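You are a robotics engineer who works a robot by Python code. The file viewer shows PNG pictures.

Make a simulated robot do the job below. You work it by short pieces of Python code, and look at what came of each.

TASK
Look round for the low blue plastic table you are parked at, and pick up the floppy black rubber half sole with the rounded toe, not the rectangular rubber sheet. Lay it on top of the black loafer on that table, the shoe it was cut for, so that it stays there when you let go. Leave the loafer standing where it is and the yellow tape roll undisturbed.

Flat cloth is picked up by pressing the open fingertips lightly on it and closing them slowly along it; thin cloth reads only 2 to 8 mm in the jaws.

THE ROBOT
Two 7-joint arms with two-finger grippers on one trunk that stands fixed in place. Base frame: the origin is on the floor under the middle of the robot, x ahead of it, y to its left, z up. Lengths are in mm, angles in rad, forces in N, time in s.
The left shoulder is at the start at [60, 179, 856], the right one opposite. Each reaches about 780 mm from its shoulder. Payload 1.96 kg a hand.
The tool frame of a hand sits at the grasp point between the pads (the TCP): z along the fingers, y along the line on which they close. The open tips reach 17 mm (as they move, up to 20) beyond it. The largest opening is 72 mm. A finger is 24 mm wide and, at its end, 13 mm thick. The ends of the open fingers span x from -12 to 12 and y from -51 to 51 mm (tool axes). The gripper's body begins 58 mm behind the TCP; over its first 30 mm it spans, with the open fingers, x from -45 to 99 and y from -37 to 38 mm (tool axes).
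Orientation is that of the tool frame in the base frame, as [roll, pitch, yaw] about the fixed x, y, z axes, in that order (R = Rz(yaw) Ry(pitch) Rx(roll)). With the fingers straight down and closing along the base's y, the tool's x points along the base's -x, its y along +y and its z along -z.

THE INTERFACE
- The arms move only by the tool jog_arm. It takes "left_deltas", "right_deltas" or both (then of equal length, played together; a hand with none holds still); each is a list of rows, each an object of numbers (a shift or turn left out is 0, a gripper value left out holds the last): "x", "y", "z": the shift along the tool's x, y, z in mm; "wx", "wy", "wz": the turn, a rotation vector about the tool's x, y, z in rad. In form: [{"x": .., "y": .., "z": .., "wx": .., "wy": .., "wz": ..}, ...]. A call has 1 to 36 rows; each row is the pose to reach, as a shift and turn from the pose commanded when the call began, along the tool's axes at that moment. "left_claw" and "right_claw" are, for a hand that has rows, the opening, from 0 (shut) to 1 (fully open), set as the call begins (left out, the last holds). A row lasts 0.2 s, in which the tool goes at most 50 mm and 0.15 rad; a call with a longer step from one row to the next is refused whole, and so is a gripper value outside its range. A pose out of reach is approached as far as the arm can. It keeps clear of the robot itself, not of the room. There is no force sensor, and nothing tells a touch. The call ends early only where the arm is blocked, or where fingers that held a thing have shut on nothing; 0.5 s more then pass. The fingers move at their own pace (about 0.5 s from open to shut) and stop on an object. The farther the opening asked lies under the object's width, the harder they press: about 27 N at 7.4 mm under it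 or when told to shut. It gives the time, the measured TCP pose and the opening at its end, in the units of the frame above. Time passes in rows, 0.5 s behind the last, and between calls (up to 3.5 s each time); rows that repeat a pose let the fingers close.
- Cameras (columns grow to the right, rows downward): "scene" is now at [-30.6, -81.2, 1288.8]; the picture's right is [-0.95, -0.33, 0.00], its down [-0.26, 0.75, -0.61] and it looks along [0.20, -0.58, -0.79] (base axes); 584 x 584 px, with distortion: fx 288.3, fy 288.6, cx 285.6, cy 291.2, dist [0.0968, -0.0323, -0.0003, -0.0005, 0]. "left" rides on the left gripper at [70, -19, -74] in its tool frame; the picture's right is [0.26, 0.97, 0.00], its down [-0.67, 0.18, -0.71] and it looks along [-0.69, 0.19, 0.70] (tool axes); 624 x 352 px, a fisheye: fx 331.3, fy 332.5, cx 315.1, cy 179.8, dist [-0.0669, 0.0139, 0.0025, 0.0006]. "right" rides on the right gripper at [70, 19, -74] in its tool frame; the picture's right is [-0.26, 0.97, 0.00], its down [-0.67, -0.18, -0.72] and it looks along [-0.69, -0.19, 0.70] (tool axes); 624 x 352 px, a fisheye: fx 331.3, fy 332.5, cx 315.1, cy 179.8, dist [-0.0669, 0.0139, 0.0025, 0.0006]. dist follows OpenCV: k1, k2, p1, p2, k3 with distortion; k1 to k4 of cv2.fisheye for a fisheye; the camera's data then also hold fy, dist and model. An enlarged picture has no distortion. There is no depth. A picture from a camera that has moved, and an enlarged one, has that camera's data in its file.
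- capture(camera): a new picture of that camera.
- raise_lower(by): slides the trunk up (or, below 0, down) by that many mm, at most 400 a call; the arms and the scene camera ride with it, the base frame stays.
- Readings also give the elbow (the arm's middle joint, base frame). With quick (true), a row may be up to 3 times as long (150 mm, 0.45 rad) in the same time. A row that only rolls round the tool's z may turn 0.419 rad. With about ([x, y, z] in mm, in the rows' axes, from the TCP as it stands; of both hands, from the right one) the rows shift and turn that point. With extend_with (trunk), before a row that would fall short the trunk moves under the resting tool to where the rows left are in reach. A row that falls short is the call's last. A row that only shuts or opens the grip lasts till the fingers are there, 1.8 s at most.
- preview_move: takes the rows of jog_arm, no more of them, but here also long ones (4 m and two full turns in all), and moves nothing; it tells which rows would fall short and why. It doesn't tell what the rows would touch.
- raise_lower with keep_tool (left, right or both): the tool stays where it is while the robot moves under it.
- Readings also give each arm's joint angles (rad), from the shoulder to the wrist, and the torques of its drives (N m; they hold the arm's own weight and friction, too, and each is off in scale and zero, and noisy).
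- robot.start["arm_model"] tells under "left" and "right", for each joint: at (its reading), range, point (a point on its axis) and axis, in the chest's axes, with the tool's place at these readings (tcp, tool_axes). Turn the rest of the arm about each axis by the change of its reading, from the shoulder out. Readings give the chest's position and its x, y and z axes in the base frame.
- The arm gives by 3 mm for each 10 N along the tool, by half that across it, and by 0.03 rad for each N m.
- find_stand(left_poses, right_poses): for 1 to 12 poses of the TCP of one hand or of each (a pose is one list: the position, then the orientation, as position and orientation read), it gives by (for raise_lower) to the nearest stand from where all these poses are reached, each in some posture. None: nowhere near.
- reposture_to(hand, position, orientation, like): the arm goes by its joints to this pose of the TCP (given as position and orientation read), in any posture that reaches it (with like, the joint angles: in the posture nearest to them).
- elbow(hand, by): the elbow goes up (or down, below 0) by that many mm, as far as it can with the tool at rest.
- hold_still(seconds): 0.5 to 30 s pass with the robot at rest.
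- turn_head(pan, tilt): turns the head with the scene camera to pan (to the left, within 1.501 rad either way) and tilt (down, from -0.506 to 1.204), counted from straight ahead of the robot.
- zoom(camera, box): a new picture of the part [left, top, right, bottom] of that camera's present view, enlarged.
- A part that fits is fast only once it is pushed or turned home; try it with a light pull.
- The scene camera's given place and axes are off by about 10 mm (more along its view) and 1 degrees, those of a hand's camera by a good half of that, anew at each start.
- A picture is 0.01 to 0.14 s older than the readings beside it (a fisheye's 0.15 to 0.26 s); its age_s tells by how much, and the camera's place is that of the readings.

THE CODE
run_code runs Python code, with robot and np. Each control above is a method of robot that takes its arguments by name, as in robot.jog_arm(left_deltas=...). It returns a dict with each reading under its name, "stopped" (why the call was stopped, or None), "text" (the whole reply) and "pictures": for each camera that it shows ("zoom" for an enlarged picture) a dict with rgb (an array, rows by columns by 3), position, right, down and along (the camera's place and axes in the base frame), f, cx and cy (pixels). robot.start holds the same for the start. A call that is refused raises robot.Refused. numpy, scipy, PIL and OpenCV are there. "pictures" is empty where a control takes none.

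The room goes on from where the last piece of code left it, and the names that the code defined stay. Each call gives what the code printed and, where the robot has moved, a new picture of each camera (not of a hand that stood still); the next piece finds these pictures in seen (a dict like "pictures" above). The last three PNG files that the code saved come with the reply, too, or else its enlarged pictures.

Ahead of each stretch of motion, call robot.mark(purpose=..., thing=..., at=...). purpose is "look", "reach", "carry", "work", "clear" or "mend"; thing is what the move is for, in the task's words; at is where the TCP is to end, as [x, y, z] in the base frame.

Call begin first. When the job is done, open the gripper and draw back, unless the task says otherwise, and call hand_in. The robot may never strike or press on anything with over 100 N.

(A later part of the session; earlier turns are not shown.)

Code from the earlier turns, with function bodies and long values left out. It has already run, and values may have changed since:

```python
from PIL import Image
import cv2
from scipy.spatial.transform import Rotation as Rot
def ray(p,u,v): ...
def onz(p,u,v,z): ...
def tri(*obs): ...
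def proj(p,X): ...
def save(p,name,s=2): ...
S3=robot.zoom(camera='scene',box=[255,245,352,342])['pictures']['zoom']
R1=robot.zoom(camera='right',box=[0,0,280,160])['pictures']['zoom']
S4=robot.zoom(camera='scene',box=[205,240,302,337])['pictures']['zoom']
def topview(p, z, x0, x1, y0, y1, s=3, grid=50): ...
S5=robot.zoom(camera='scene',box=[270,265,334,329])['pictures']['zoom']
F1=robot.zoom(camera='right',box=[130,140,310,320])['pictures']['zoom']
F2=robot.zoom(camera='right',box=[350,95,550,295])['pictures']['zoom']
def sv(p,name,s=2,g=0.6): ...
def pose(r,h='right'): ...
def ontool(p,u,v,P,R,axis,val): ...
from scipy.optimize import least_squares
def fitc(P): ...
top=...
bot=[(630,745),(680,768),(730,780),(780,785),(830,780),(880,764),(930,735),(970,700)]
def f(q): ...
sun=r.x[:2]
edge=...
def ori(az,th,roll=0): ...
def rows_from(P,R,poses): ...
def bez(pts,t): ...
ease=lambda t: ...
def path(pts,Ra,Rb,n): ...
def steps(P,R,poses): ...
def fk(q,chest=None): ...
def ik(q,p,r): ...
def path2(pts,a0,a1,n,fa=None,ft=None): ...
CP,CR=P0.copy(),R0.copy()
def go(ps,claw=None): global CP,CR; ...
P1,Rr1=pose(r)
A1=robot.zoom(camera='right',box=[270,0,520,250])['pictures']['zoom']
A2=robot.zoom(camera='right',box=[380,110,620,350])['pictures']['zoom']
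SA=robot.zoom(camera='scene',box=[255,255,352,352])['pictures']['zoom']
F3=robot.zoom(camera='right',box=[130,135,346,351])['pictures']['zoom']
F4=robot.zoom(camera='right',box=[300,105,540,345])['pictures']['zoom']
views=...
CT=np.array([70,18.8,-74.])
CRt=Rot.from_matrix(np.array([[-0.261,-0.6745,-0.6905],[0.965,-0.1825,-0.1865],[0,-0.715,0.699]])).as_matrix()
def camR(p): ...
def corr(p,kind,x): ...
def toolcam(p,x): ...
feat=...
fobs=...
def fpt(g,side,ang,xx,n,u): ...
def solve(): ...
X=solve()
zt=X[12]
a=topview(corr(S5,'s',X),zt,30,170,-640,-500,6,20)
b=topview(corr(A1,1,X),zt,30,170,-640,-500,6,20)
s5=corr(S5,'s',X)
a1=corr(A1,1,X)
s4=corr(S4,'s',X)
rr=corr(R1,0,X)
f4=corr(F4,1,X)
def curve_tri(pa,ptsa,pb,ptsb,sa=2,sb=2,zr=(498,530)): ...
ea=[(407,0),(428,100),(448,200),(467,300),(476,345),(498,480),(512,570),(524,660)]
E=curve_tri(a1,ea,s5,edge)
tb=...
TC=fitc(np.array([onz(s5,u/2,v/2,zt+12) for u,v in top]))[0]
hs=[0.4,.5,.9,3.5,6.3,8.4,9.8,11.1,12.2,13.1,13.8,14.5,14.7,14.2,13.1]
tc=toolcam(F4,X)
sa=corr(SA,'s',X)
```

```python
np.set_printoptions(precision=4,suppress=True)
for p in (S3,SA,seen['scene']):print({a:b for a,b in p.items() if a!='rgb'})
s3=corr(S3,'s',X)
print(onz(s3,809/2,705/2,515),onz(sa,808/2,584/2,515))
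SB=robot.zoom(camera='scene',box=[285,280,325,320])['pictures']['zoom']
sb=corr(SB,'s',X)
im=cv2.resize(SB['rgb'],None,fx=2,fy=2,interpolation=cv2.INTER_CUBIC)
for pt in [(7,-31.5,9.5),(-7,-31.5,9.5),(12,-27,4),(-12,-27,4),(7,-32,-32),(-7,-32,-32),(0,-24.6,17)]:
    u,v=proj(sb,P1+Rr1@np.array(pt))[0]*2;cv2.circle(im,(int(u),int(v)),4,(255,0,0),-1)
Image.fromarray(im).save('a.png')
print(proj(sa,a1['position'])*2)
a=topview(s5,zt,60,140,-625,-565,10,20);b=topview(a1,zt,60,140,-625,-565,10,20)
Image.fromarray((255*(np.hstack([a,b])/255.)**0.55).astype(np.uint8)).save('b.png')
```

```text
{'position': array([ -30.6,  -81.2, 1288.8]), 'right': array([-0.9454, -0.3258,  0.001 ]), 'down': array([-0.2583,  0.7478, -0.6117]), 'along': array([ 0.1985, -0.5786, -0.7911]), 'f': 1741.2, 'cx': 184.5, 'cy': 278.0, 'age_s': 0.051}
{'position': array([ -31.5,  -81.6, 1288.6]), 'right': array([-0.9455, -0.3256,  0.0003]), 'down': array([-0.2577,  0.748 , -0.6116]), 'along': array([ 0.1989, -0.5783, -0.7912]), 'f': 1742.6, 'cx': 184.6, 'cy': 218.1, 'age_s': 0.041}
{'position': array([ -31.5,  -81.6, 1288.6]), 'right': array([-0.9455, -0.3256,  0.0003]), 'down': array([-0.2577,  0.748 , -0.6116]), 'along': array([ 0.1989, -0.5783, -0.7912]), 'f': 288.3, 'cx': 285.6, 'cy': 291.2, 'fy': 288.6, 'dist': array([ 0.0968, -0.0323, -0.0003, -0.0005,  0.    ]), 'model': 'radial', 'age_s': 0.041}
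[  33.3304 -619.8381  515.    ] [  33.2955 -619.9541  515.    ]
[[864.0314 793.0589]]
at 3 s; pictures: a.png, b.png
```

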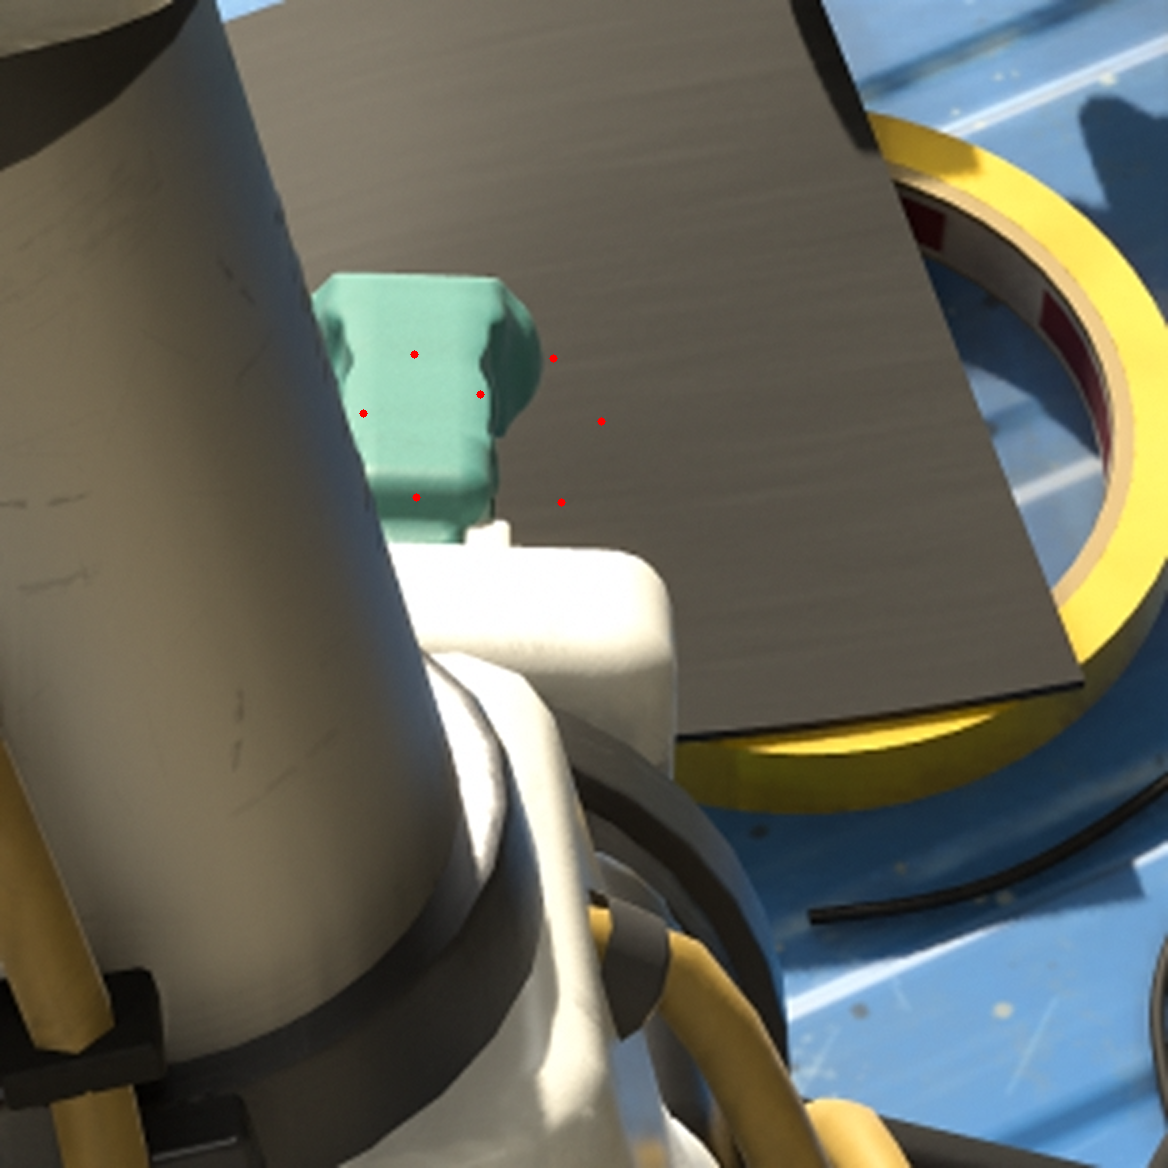

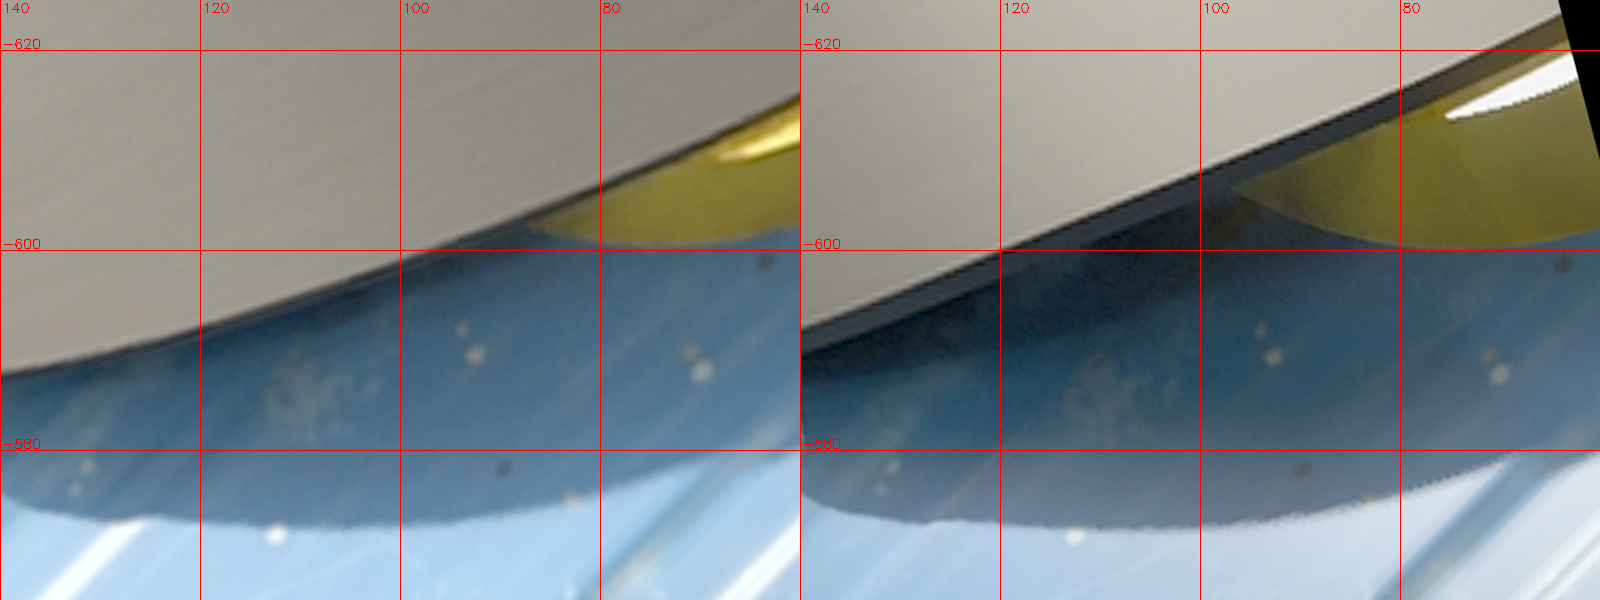

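```python
np.set_printoptions(precision=3,suppress=True)
# more table marks, from the matched top views
def mk(ps,pa):return {'S5':tuple(proj(s5,[140-ps[0]/10,-625+ps[1]/10,zt])[0]*2),'A1':tuple(proj(a1,[140-(pa[0]-800)/10,-625+pa[1]/10,zt])[0]*2)}
for i,(ps_,pa_) in enumerate([((702,371),(1499,373)),((475,354),(1273,356)),((503,468),(1301,469)),((276,536),(1075,536)),((766,261),(1563,263)),((88,465),(893,465))]):
    feat['m%d'%i]=(0,mk(ps_,pa_))
sil=[(287,140),(300,120),(325,107),(360,105),(395,110),(420,124),(447,141),(458,165),(480,235),(575,545)]
def profile(x,xx=8.4):
    g=x[13:24];tc=toolcam(F4,x);out=[]
    for uv in sil:
        o,d=ray(tc,uv[0]/2,uv[1]/2);p=o+d*(xx-o[0])/d[0];y=p[1]-g[0];z=p[2]-g[1];a=g[3]
        out.append((y*np.cos(a)-z*np.sin(a),z*np.cos(a)+y*np.sin(a)))
    return np.array(out)
def solve(x0=None):
    names=list(feat)
    def res(x,verbose=False):
        out=[x[0:3]/[7,7,12],x[3:6]/0.012,CRt.T@x[6:9]/[4,4,8],x[9:12]/0.007]
        zt=x[12];g=x[13:24];cc={k:corr(v[0],v[1],x) for k,v in views.items()}
        for i,nm in enumerate(names):
            X=x[24+3*i:27+3*i];h,ob=feat[nm]
            if h is not None: out.append([(X[2]-zt-h)/(0.3 if h==0 else 1)])
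            for vn,uv in ob.items():
                o,d=ray(cc[vn],uv[0]/views[vn][2],uv[1]/views[vn][2]);e=np.cross(X-o,d)
                out.append(e/(0.4 if views[vn][1]=='s' else (0.15 if vn!='R1' else 1)+0.002*np.linalg.norm(X-o)))
                if verbose and np.linalg.norm(e)>0.8:print(nm,vn,np.linalg.norm(e).round(2))
        for vn,side,k,uvs in fobs:
            tc=toolcam(views[vn][0],x);a=g[2+k]
            Ps=[fpt(g,side,a,g[4],g[5],g[6]),fpt(g,side,a,-g[4],g[5],g[6]),fpt(g,side,a,g[4],g[5]+g[10],g[7]),fpt(g,side,a,g[8],0,0)]
            for P,uv in zip(Ps,uvs):
                if uv is None:continue
                o,d=ray(tc,uv[0]/views[vn][2],uv[1]/views[vn][2]);e=np.cross(P-o,d);out.append(e/0.25)
                if verbose and np.linalg.norm(e)>0.4:print(vn,uv,np.linalg.norm(e).round(2))
        pr=profile(x);op=np.array([fpt(g,1,g[2],0,n,u) for n,u in pr]);up=np.array([fpt(g,-1,g[3],0,n,u) for n,u in pr])
        o,d=ray(corr(SB,'s',x),416/2,275/2);Pc=F4['position']-Rr1@CT;o=Rr1.T@(o-Pc);d=Rr1.T@d
        on=o+d*((up[:,2]-o[2])/d[2])[:,None];dy=up[:,1]-on[:,1];j=dy.argmin()
        ex=np.array([op[:,1].max()-51,op[:,2].max()-17,dy[j],on[j,0]])
        if verbose:print('extra',ex)
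        out.append(ex/[1,1,0.7,0.5]);out.append([g[9]])
        return np.concatenate(out)
    x0=np.r_[np.zeros(12),505,21,-53,0.3,0.05,7,-4,26,52,14,0,0]
    for nm in names:
        vn,uv=next(iter(feat[nm][1].items()));x0=np.r_[x0,onz(views[vn][0],uv[0]/views[vn][2],uv[1]/views[vn][2],505)]
    s=least_squares(res,x0,x_scale='jac');res(s.x,True)
    sd=np.sqrt(np.diag(np.linalg.inv(s.jac.T@s.jac)))
    print('cost',s.cost);print(s.x[:13]);print(sd[:13]);print('finger',s.x[13:24])
    return s.x
# edge points as pixels, from the top views
es=[tuple(proj(s5,[140-a/10,-625+b/10,zt])[0]*2) for a,b in [(0,373),(100,354),(200,325),(300,294),(400,258),(500,222),(600,182),(700,140),(798,92)]]
eh=[tuple(proj(a1,[140-(a-800)/10,-625+b/10,zt])[0]*2) for a,b in [(802,327),(900,290),(1000,249),(1100,210),(1200,169),(1300,127),(1400,85),(1500,41)]]
X=solve();zt=X[12]
s5=corr(S5,'s',X);a1=corr(A1,1,X);s4=corr(S4,'s',X);rr=corr(R1,0,X);f4=corr(F4,1,X)
E=curve_tri(a1,eh,s5,es,zr=(495,530));print(np.c_[E,E[:,2]-zt].round(1))
TC=fitc(np.array([onz(s5,u/2,v/2,zt+12) for u,v in top]))[0];print(TC)
g=X[13:24];pr=profile(X);print(pr);print(np.array([fpt(g,1,g[3],0,n,u) for n,u in pr]))
```

```text
spot R1 0.93
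F2 (230, 479) 0.66
extra [ 0.557  0.244  0.325 -0.099]
cost 14.354127362275355
[  1.211   4.865   3.748  -0.011   0.002   0.013   7.2     1.55   -1.548
  -0.006  -0.001   0.001 500.988]
[3.91  4.228 3.894 0.005 0.004 0.003 0.69  0.336 0.778 0.003 0.003 0.002
 0.654]
finger [ 24.971 -51.937   0.287   0.034   7.44   -4.756  29.233  59.156   9.319
  -0.      0.549]
[[ 118.4 -582.7  511.5   10.5]
 [ 107.9 -584.9  512.8   11.8]
 [  97.6 -587.3  514.1   13.1]
 [  88.4 -590.4  514.5   13.5]
 [  79.1 -593.4  515.1   14.1]
 [  70.2 -596.7  515.4   14.4]
 [  61.6 -600.3  515.4   14.4]
 [  53.4 -604.8  514.8   13.8]]
[  66.786 -645.162   45.848]
[[-4.356 68.149]
 [-2.915 70.758]
 [-0.49  71.98 ]
 [ 2.596 71.216]
 [ 5.461 69.433]
 [ 7.204 66.703]
 [ 8.962 63.621]
 [ 9.239 60.157]
 [ 9.252 51.114]
 [ 9.156 21.475]]
[[  0.     22.957  16.321]
 [  0.     24.488  18.88 ]
 [  0.     26.953  20.017]
 [  0.     30.011  19.148]
 [  0.     32.812  17.268]
 [  0.     34.46   14.479]
 [  0.     36.112  11.339]
 [  0.     36.27    7.867]
 [  0.     35.973  -1.17 ]
 [  0.     34.859 -30.789]]
at 3 s; pictures: none, as the robot has not moved
```

```python
G=np.array([97.6,-587.3]);AZ=-74
fd=np.array([np.cos(np.radians(AZ)),np.sin(np.radians(AZ)),0]);sd_=np.array([-fd[1],fd[0],0])
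def tip_pose(f,h,th,ang):
    R=ori(AZ,th);pts=np.array([fpt(g,1,ang,0,n,u) for n,u in pr])@R.T
    p=np.r_[G,zt]+fd*(f-(pts@fd).max());p[2]=zt+h-pts[:,2].min()
    return p,R
pA,RA=tip_pose(-9,5,38,-0.11);print(pA)
ps=path([CP,(CP+pA)/2+[0,2,-6],pA],CR,RA,7);print(steps(CP,CR,ps))
chk=[tip_pose(3.5,0.7,38,-.11),tip_pose(14,0.7,18,-.11)];print([c[0] for c in chk])
print(robot.preview_move(right_deltas=rows_from(CP,CR,ps+chk))['text'])
robot.mark(purpose='reach',thing='black rubber half sole',at=[float(v) for v in chk[1][0]])
r2=go(ps,0.32);P2,Rr2=pose(r2)
B1=robot.zoom(camera='right',box=[270,0,520,250])['pictures']['zoom']
B2=robot.zoom(camera='right',box=[290,60,410,180])['pictures']['zoom']
sv(B1,'a.png',2,0.6);sv(B2,'b.png',2,0.55)
```

```text
[  93.621 -573.425  534.867]
(np.float64(8.947853780810844), 0.01643560782490298)
[array([  97.067, -585.441,  530.567]), array([  97.745, -587.807,  531.062])]
every row is in reach
stopped None | pos [  93.8 -575.   537. ] err [ 0.2 -1.6  2.1] [ 0.002 -0.003  0.002] grip 23.1
 q [1.208, 1.072, -0.325, 2.222, -0.265, -1.086, -1.262] tau [0.46, -14.4, -2.11, -0.98, 0.38, -1.02, -0.07] chest [0.3, -0.5, 855.1]
at 6 s; pictures: scene, right, a.png, b.png
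```

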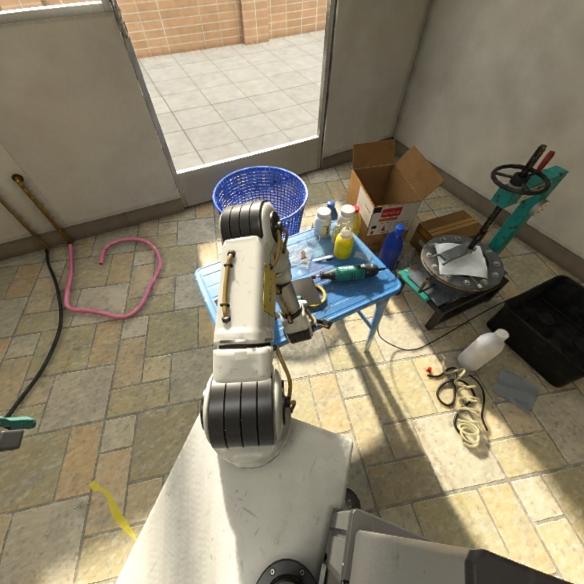

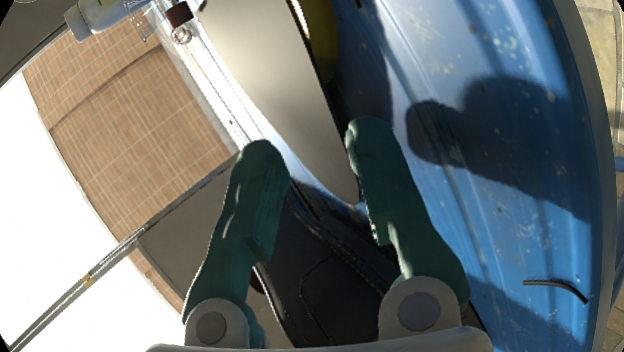

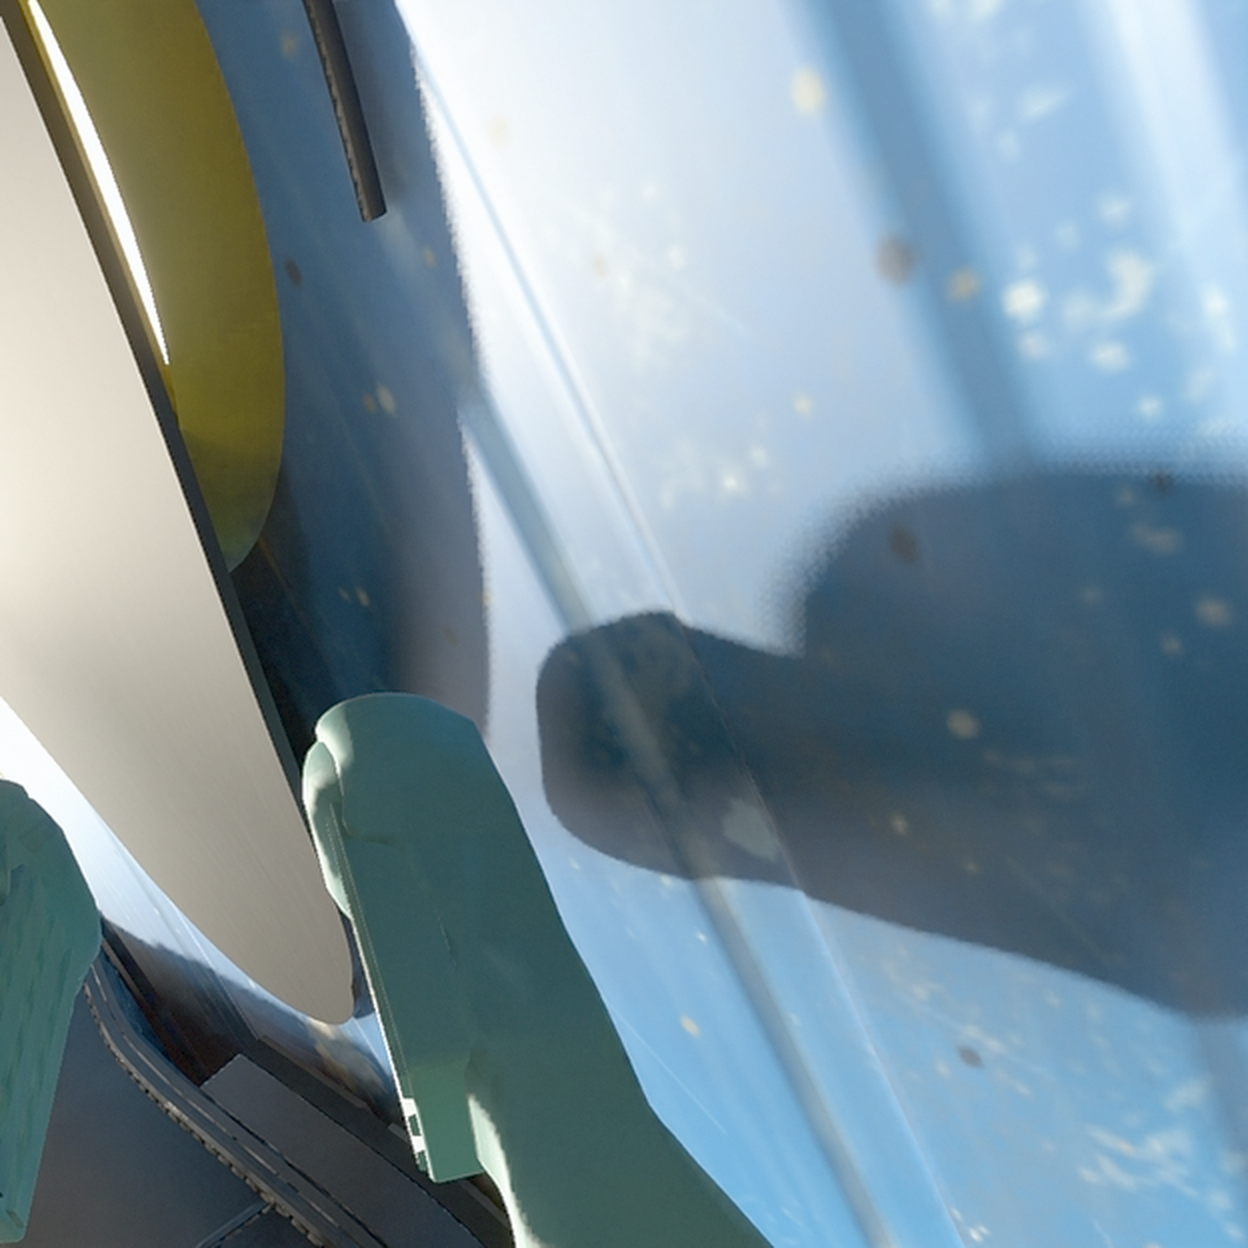

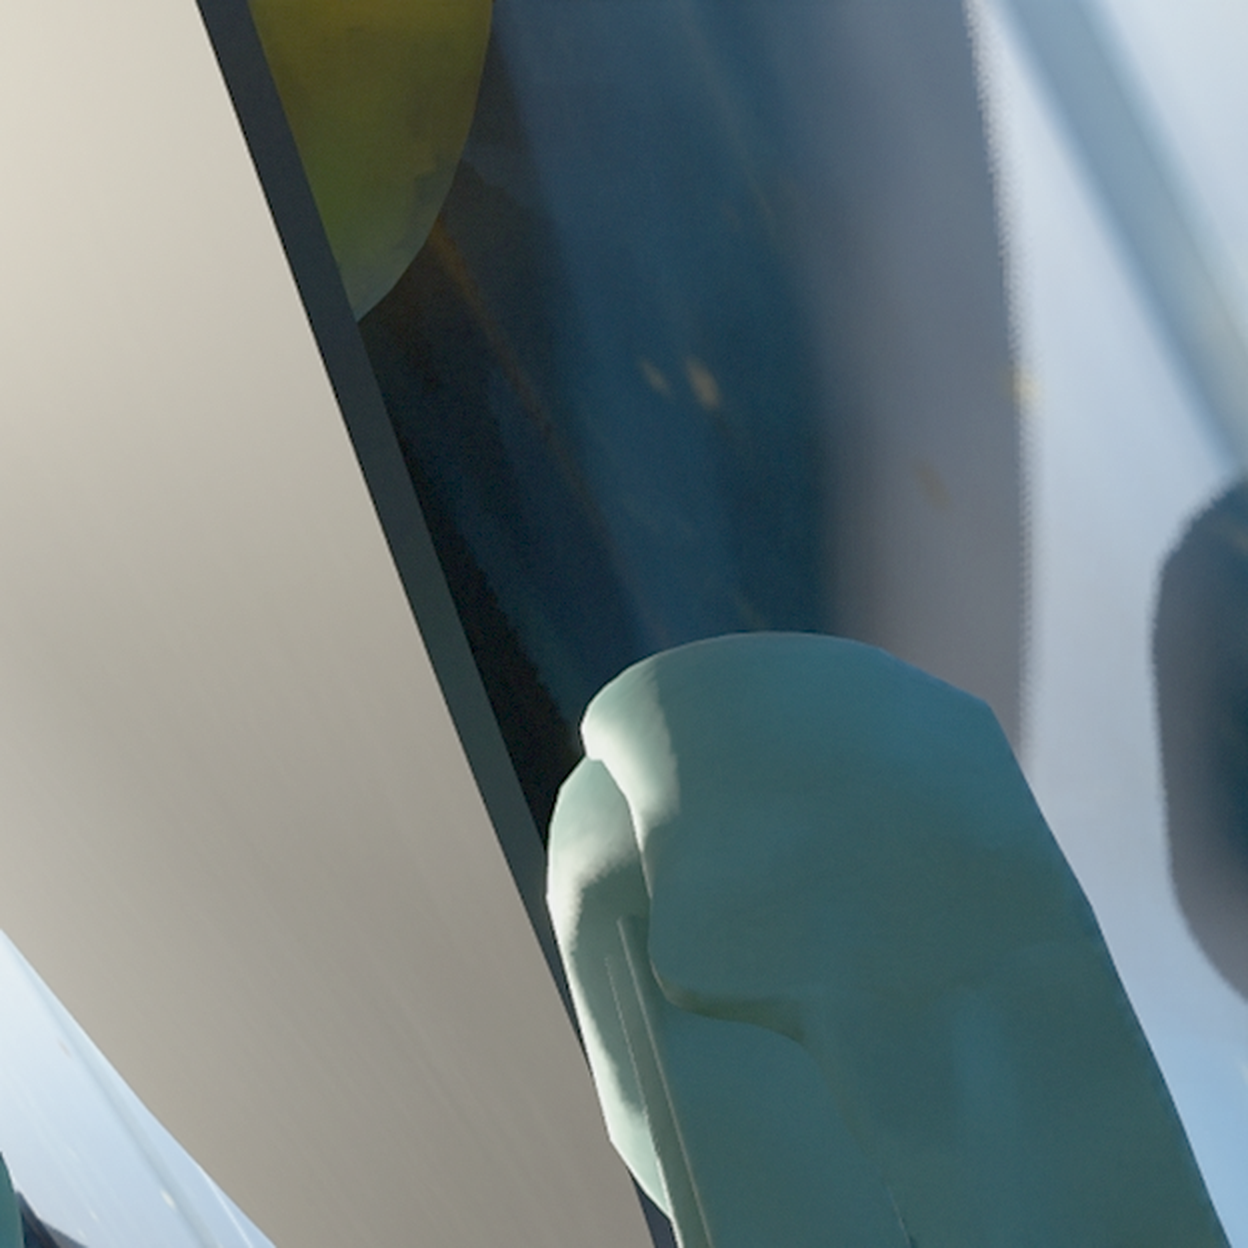

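```python
names=list(feat);FP={nm:X[24+3*i:27+3*i] for i,nm in enumerate(names)}
FP['k1']=onz(a1,1073/2,247/2,zt);FP['k2']=onz(a1,1111/2,408/2,zt);FP['k3']=onz(a1,1049/2,515/2,zt);FP['k4']=onz(a1,1094/2,734/2,zt)
def pnp(p,obs,s=2):
    q=corr(p,1,X);R=camR(q)
    def mkc(x):
        c=dict(q);c['position']=q['position']+x[:3];c['right'],c['down'],c['along']=(Rot.from_rotvec(x[3:]).as_matrix()@R).T;return c
    f=lambda x:np.r_[(proj(mkc(x),[FP[k] for k in obs])*s-np.array(list(obs.values()))).ravel()/2,x[3:]/0.002]
    o=least_squares(f,np.zeros(6));print('pnp',o.x,np.abs(o.fun).max())
    c=mkc(o.x);Rt=camR(c)@(CRt@Rot.from_rotvec(X[9:12]).as_matrix()).T
    return c,c['position']-Rt@(CT+X[6:9]),Rt
b1,Pt,Rt=pnp(B1,{'m0':(387,400),'m1':(363,597),'m2':(452,637),'m4':(293,271),'blob':(752,828),'d1':(690,1025),'k1':(903,543),'k2':(962,723),'k3':(899,823),'k4':(969,1055)})
print(Pt,P2,CP)
# finger angle
tc=toolcam(B1,X);angs=np.arange(-0.3,0.1,0.001)
ang=angs[np.argmin([np.linalg.norm(proj(tc,fpt(g,1,a,-g[4],g[5],g[6]))[0]*2-[434,1181])+np.linalg.norm(proj(tc,fpt(g,1,a,8.4,*pr[6]))[0]*2-[474,721]) for a in angs])];print('ang',ang)
W=np.array([Pt+Rt@fpt(g,1,ang,0,n,u) for n,u in pr]);print(np.c_[(W-np.r_[G,zt])@fd,W[:,2]-zt])
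eb=[(12,30),(65,160),(120,305),(175,455),(222,600),(262,715),(295,805)]
b2=corr(B2,1,X);b2.update({k:b1[k] for k in('position','right','down','along')})
Et=curve_tri(b2,[(196,0),(250,150),(320,355),(400,580),(480,795),(545,950)],s5,es,zr=(495,530));print(np.c_[Et,Et[:,2]-zt,(Et-np.r_[G,zt])@fd,(Et-np.r_[G,zt])@sd_])
for uv in [(247,0),(358,322),(460,615),(540,835)]:
    o,d=ray(b2,uv[0]/2,uv[1]/2);ts=np.arange(60,200,.05);Q=o+ts[:,None]*d;j=np.argmin(np.abs(Q[:,1]-np.interp(Q[:,0],Et[:,0],Et[:,1])));print('bottom',Q[j],Q[j,2]-zt)
# sun direction from the sole's edge, then the finger's shadow
shl=np.array([onz(b1,u/2,v/2,zt) for u,v in [(470,450),(486,600),(488,700)]]);fs=np.array([onz(b1,u/2,v/2,zt) for u,v in [(538,690),(542,780)]])
print((shl-np.r_[G,zt])@np.c_[fd,sd_],(fs-np.r_[G,zt])@np.c_[fd,sd_],np.r_[sun,0]@np.c_[fd,sd_])
print('pred finger shadow',((W-np.r_[G,zt])@fd+(W[:,2]-zt)*(np.r_[sun,0]@fd)).max())
```

```text
pnp [-1.342 -0.687 -0.55   0.     0.     0.   ] 3.3324798368499273
[  93.043 -573.783  536.364] [  93.8 -575.   537. ] [  93.621 -573.425  534.867]
ang -0.09899999999999981
[[-10.653  14.908]
 [ -9.221  12.293]
 [ -9.488   9.592]
 [-11.785   7.394]
 [-14.826   5.93 ]
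 [-18.065   5.921]
 [-21.61    6.087]
 [-24.684   7.708]
 [-32.328  12.54 ]
 [-57.309  28.497]]
[[  65.738 -598.674  515.3     14.312    2.151  -33.763]
 [  70.6   -596.604  515.3     14.312    1.501  -28.519]
 [  77.746 -593.646  515.4     14.412    0.628  -20.834]
 [  86.932 -590.419  515.1     14.112    0.057  -11.115]
 [  97.288 -587.192  514.4     13.412   -0.19    -0.271]
 [ 106.861 -585.065  513.      12.012    0.404    9.519]]
bottom [  66.565 -598.322  513.497] 12.508457429813575
bottom [  77.534 -593.739  513.512] 12.523788135573568
bottom [  89.753 -589.521  513.018] 12.029449371156716
bottom [ 101.155 -586.337  512.009] 11.021201863817737
[[-18.515 -30.644]
 [-18.469 -16.828]
 [-17.312  -5.504]] [[-23.591  -9.201]
 [-23.196   1.536]] [-1.424 -0.563]
pred finger shadow -22.31364960683255
at 6 s; pictures: none, as the robot has not moved
```

```python
up=np.array([0,0,1.])
pB=CP+fd*12.5-up*6.1
ps=path([CP,CP+fd*3-up*6.3,CP+fd*6-up*6.3,pB],CR,CR,6)
r3=go(ps);P3,Rr3=pose(r3)
C1=robot.zoom(camera='right',box=[270,0,520,250])['pictures']['zoom']
C2=robot.zoom(camera='right',box=[290,60,410,180])['pictures']['zoom']
sv(C1,'a.png',2,0.6);sv(C2,'b.png',2,0.55)
```

```text
stopped None | pos [  96.6 -585.6  530.1] err [-0.5 -0.2  1.3] [ 0.002 -0.003  0.002] grip 23.1
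 q [1.208, 1.1, -0.321, 2.166, -0.262, -1.058, -1.251] tau [0.42, -14.07, -2.07, -1.48, 0.32, -1.02, -0.04] chest [0.3, -0.6, 855.1]
at 8 s; pictures: scene, right, a.png, b.png
```

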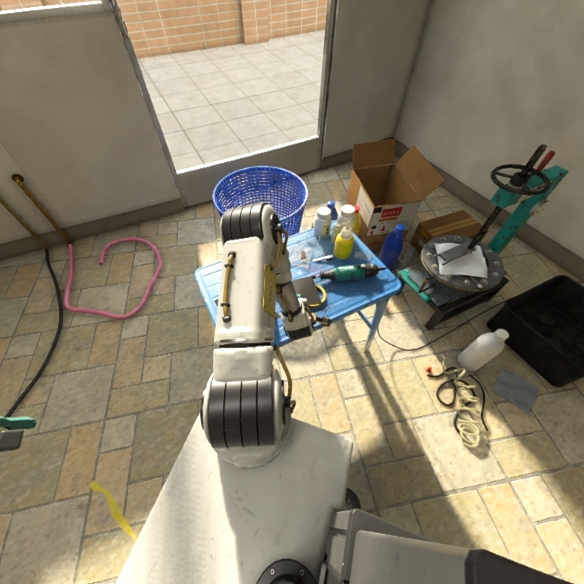

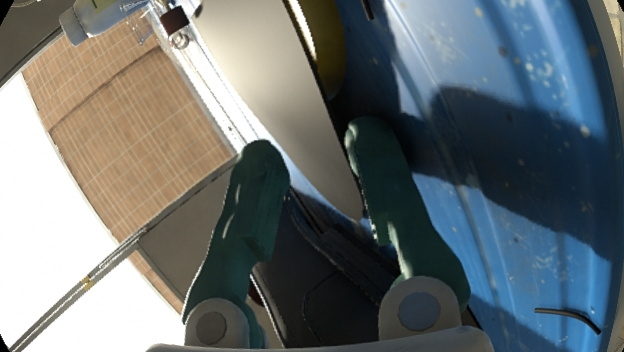

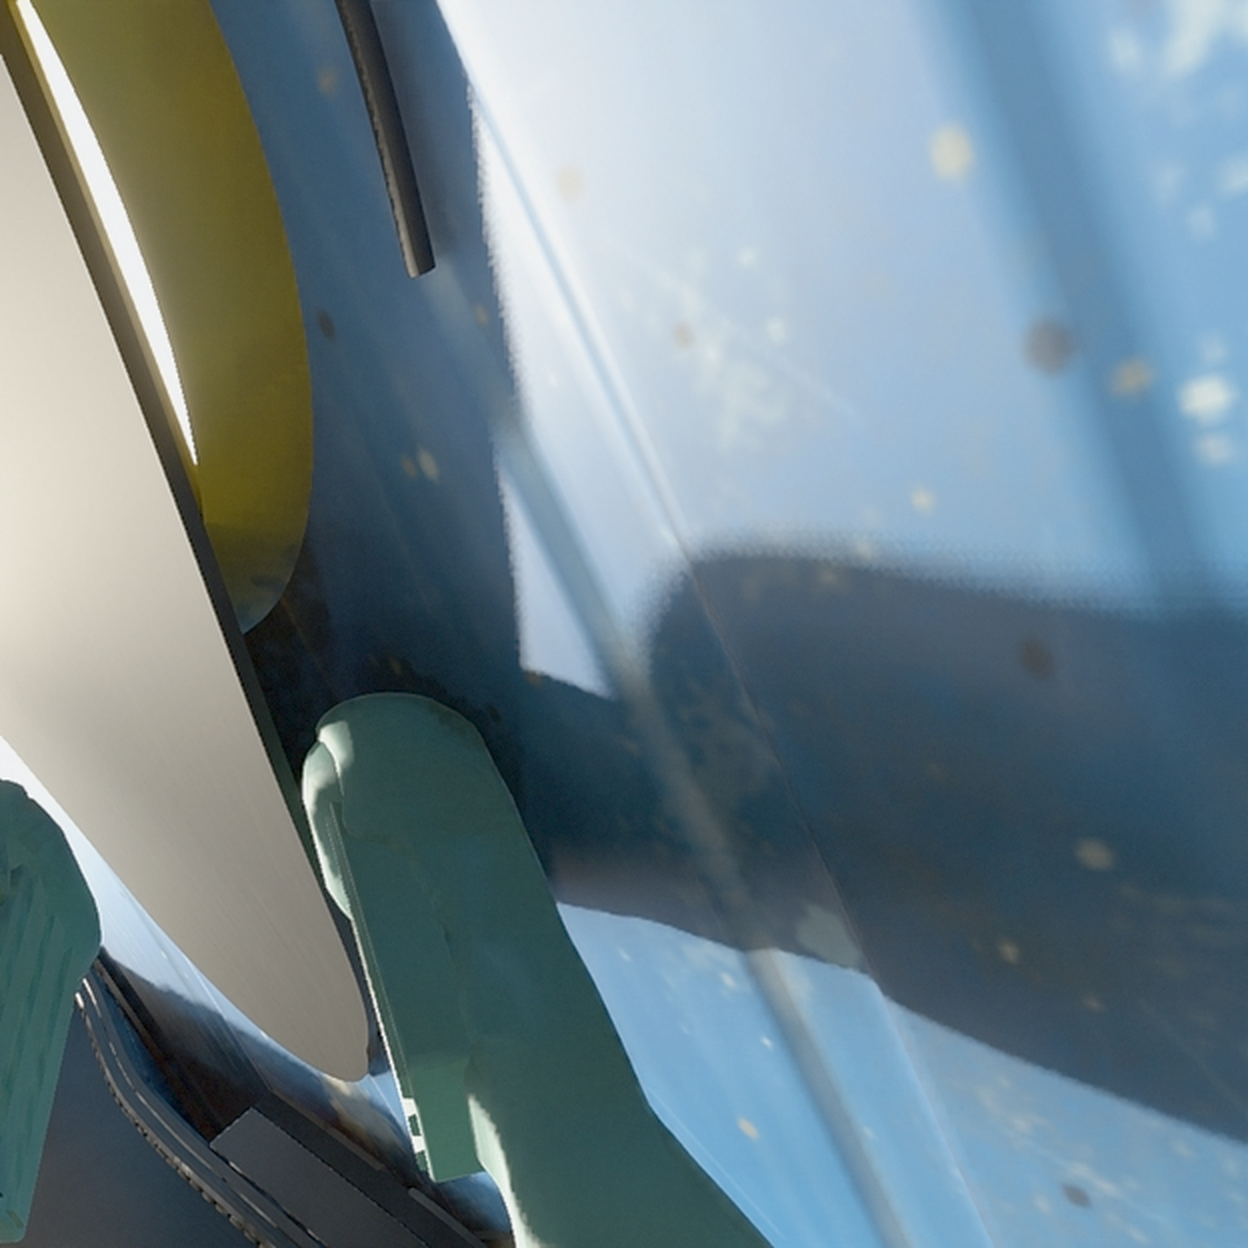

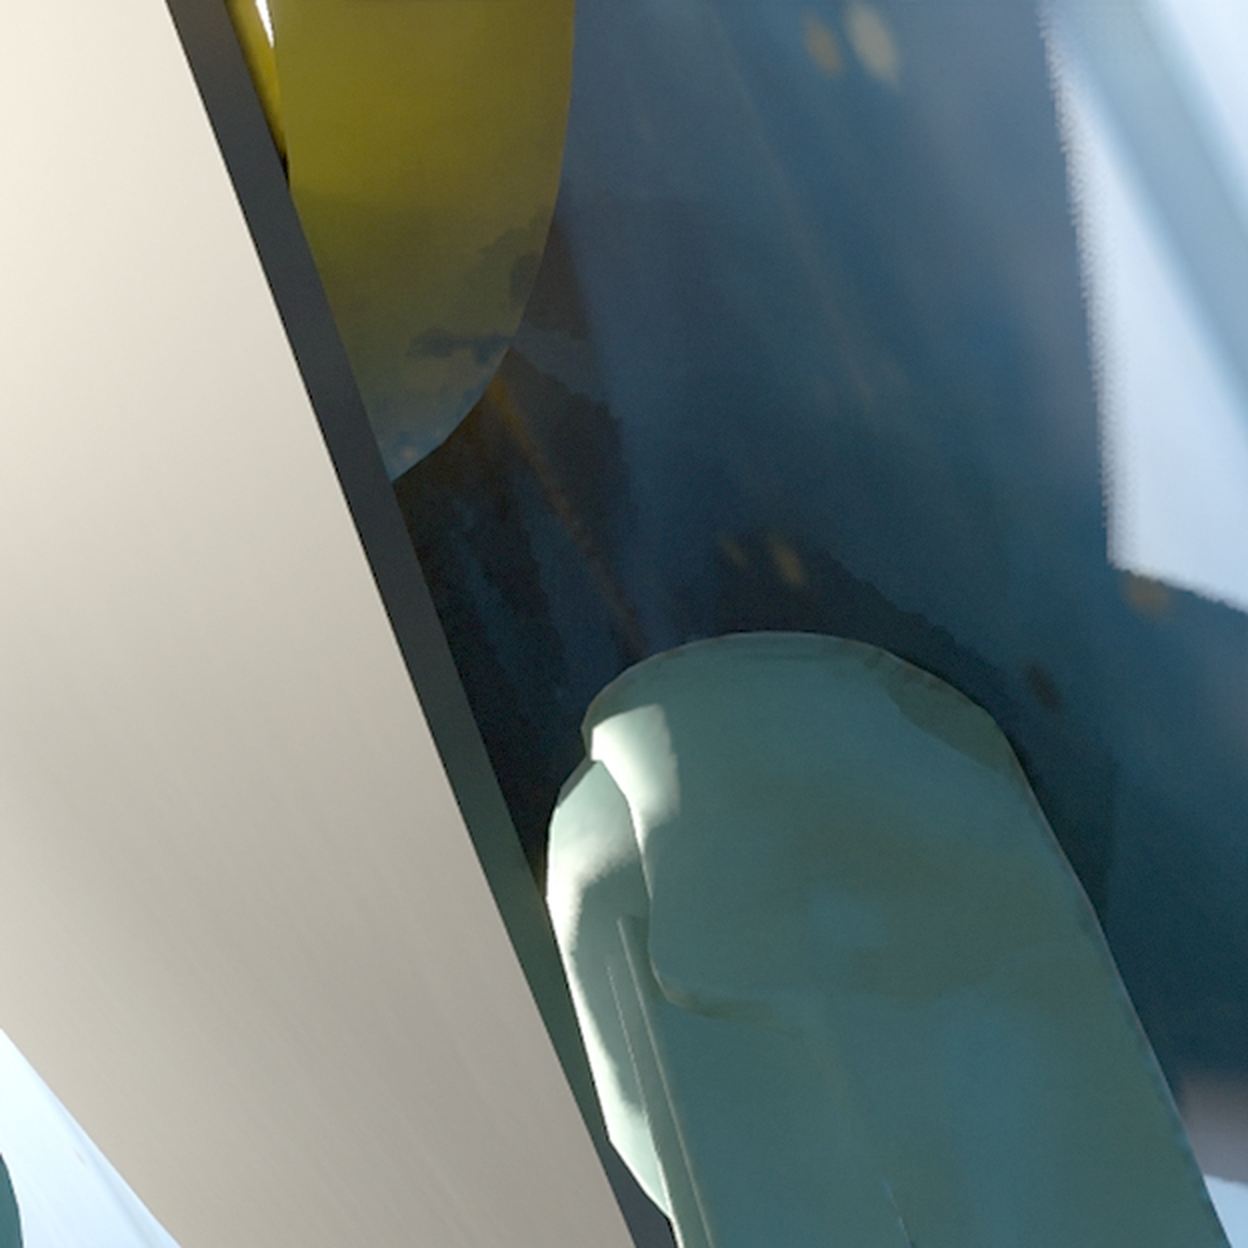

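```python
c1,Pt,Rt=pnp(C1,{'m0':(428,464),'m1':(396,666),'m2':(492,712),'m4':(326,324),'blob':(829,934),'d1':(749,1127),'k1':(1036,657),'k2':(1093,853),'k3':(1008,950),'k4':(1075,1194)})
print(Pt,P3,CP)
W=np.array([Pt+Rt@fpt(g,1,ang,0,n,u) for n,u in pr]);print(np.c_[(W-np.r_[G,zt])@fd,W[:,2]-zt])
c2=corr(C2,1,X);c2.update({k:c1[k] for k in('position','right','down','along')})
print(proj(c2,Et)*2)
SC=robot.zoom(camera='scene',box=[285,280,325,320])['pictures']['zoom']
Image.fromarray(np.hstack([SB['rgb'],SC['rgb']])).resize((1752,876),Image.LANCZOS).save('a.png')
a=topview(b1,zt,40,120,-625,-555,10,20);b=topview(c1,zt,40,120,-625,-555,10,20)
Image.fromarray((255*(np.hstack([a,b])/255.)**0.55).astype(np.uint8)).save('b.png')
```

```text
pnp [0.231 2.299 0.653 0.    0.    0.001] 4.967873550417551
[  95.963 -584.157  530.067] [  96.6 -585.6  530.1] [  97.067 -585.441  528.767]
[[  0.138   8.613]
 [  1.571   5.999]
 [  1.306   3.297]
 [ -0.989   1.098]
 [ -4.029  -0.368]
 [ -7.268  -0.381]
 [-10.812  -0.218]
 [-13.888   1.401]
 [-21.535   6.227]
 [-46.525  22.163]]
[[ 245.764  171.836]
 [ 303.029  329.728]
 [ 376.635  544.058]
 [ 459.792  776.001]
 [ 542.004  994.443]
 [ 607.877 1148.14 ]]
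at 8 s; pictures: a.png, b.png
```

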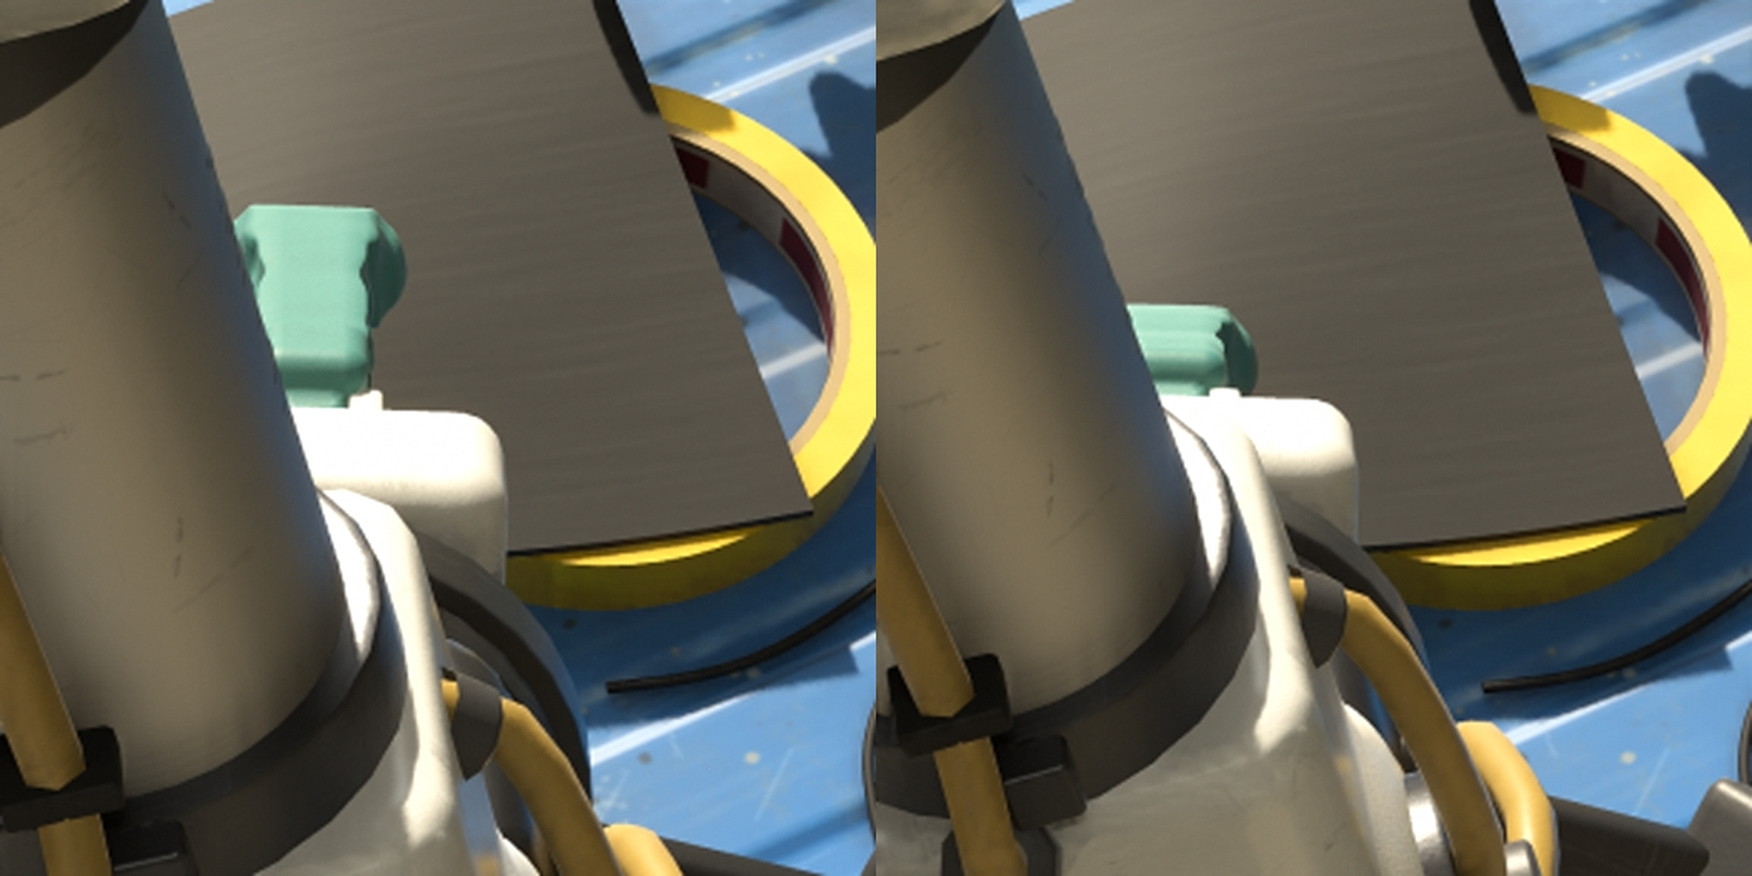

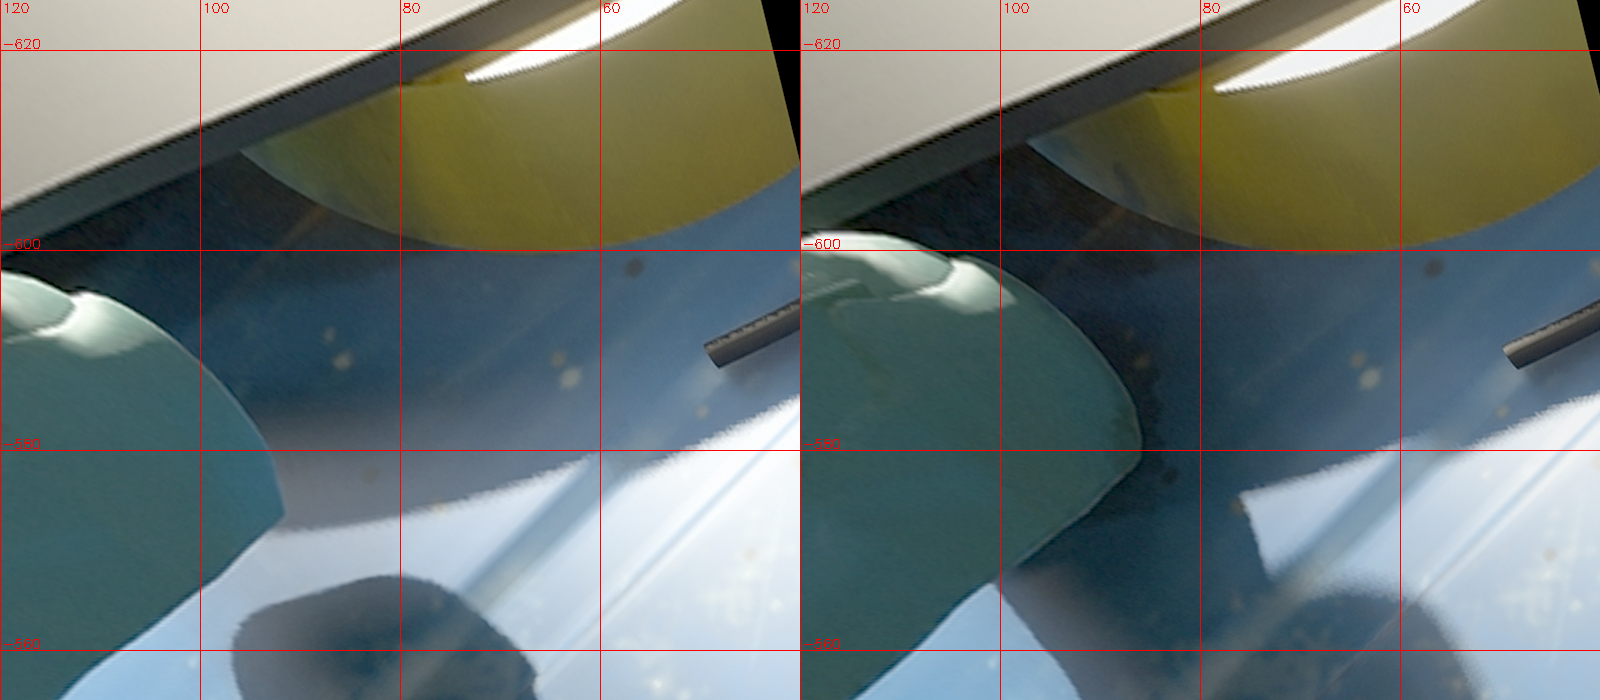

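```python
U1=robot.zoom(camera='right',box=[215,130,305,220])['pictures']['zoom']
L1=robot.zoom(camera='left',box=[395,135,495,235])['pictures']['zoom']
L2=robot.zoom(camera='left',box=[150,80,260,190])['pictures']['zoom']
def enh(p,name,s=2,hi=None):
    a=p['rgb'].astype(float);m=(a[...,1]>a[...,0]*1.15);lo,hi=np.percentile(a[...,1][m],[1,99])
    im=np.clip((a-lo*0.7)/(hi-lo*0.7),0,1)**0.8*255
    Image.fromarray(im.astype(np.uint8)).resize((624*s,624*s),Image.LANCZOS).save(name)
enh(U1,'a.png');enh(L1,'b.png');enh(L2,'c.png')
```

```text
at 8 s; pictures: a.png, b.png, c.png
```

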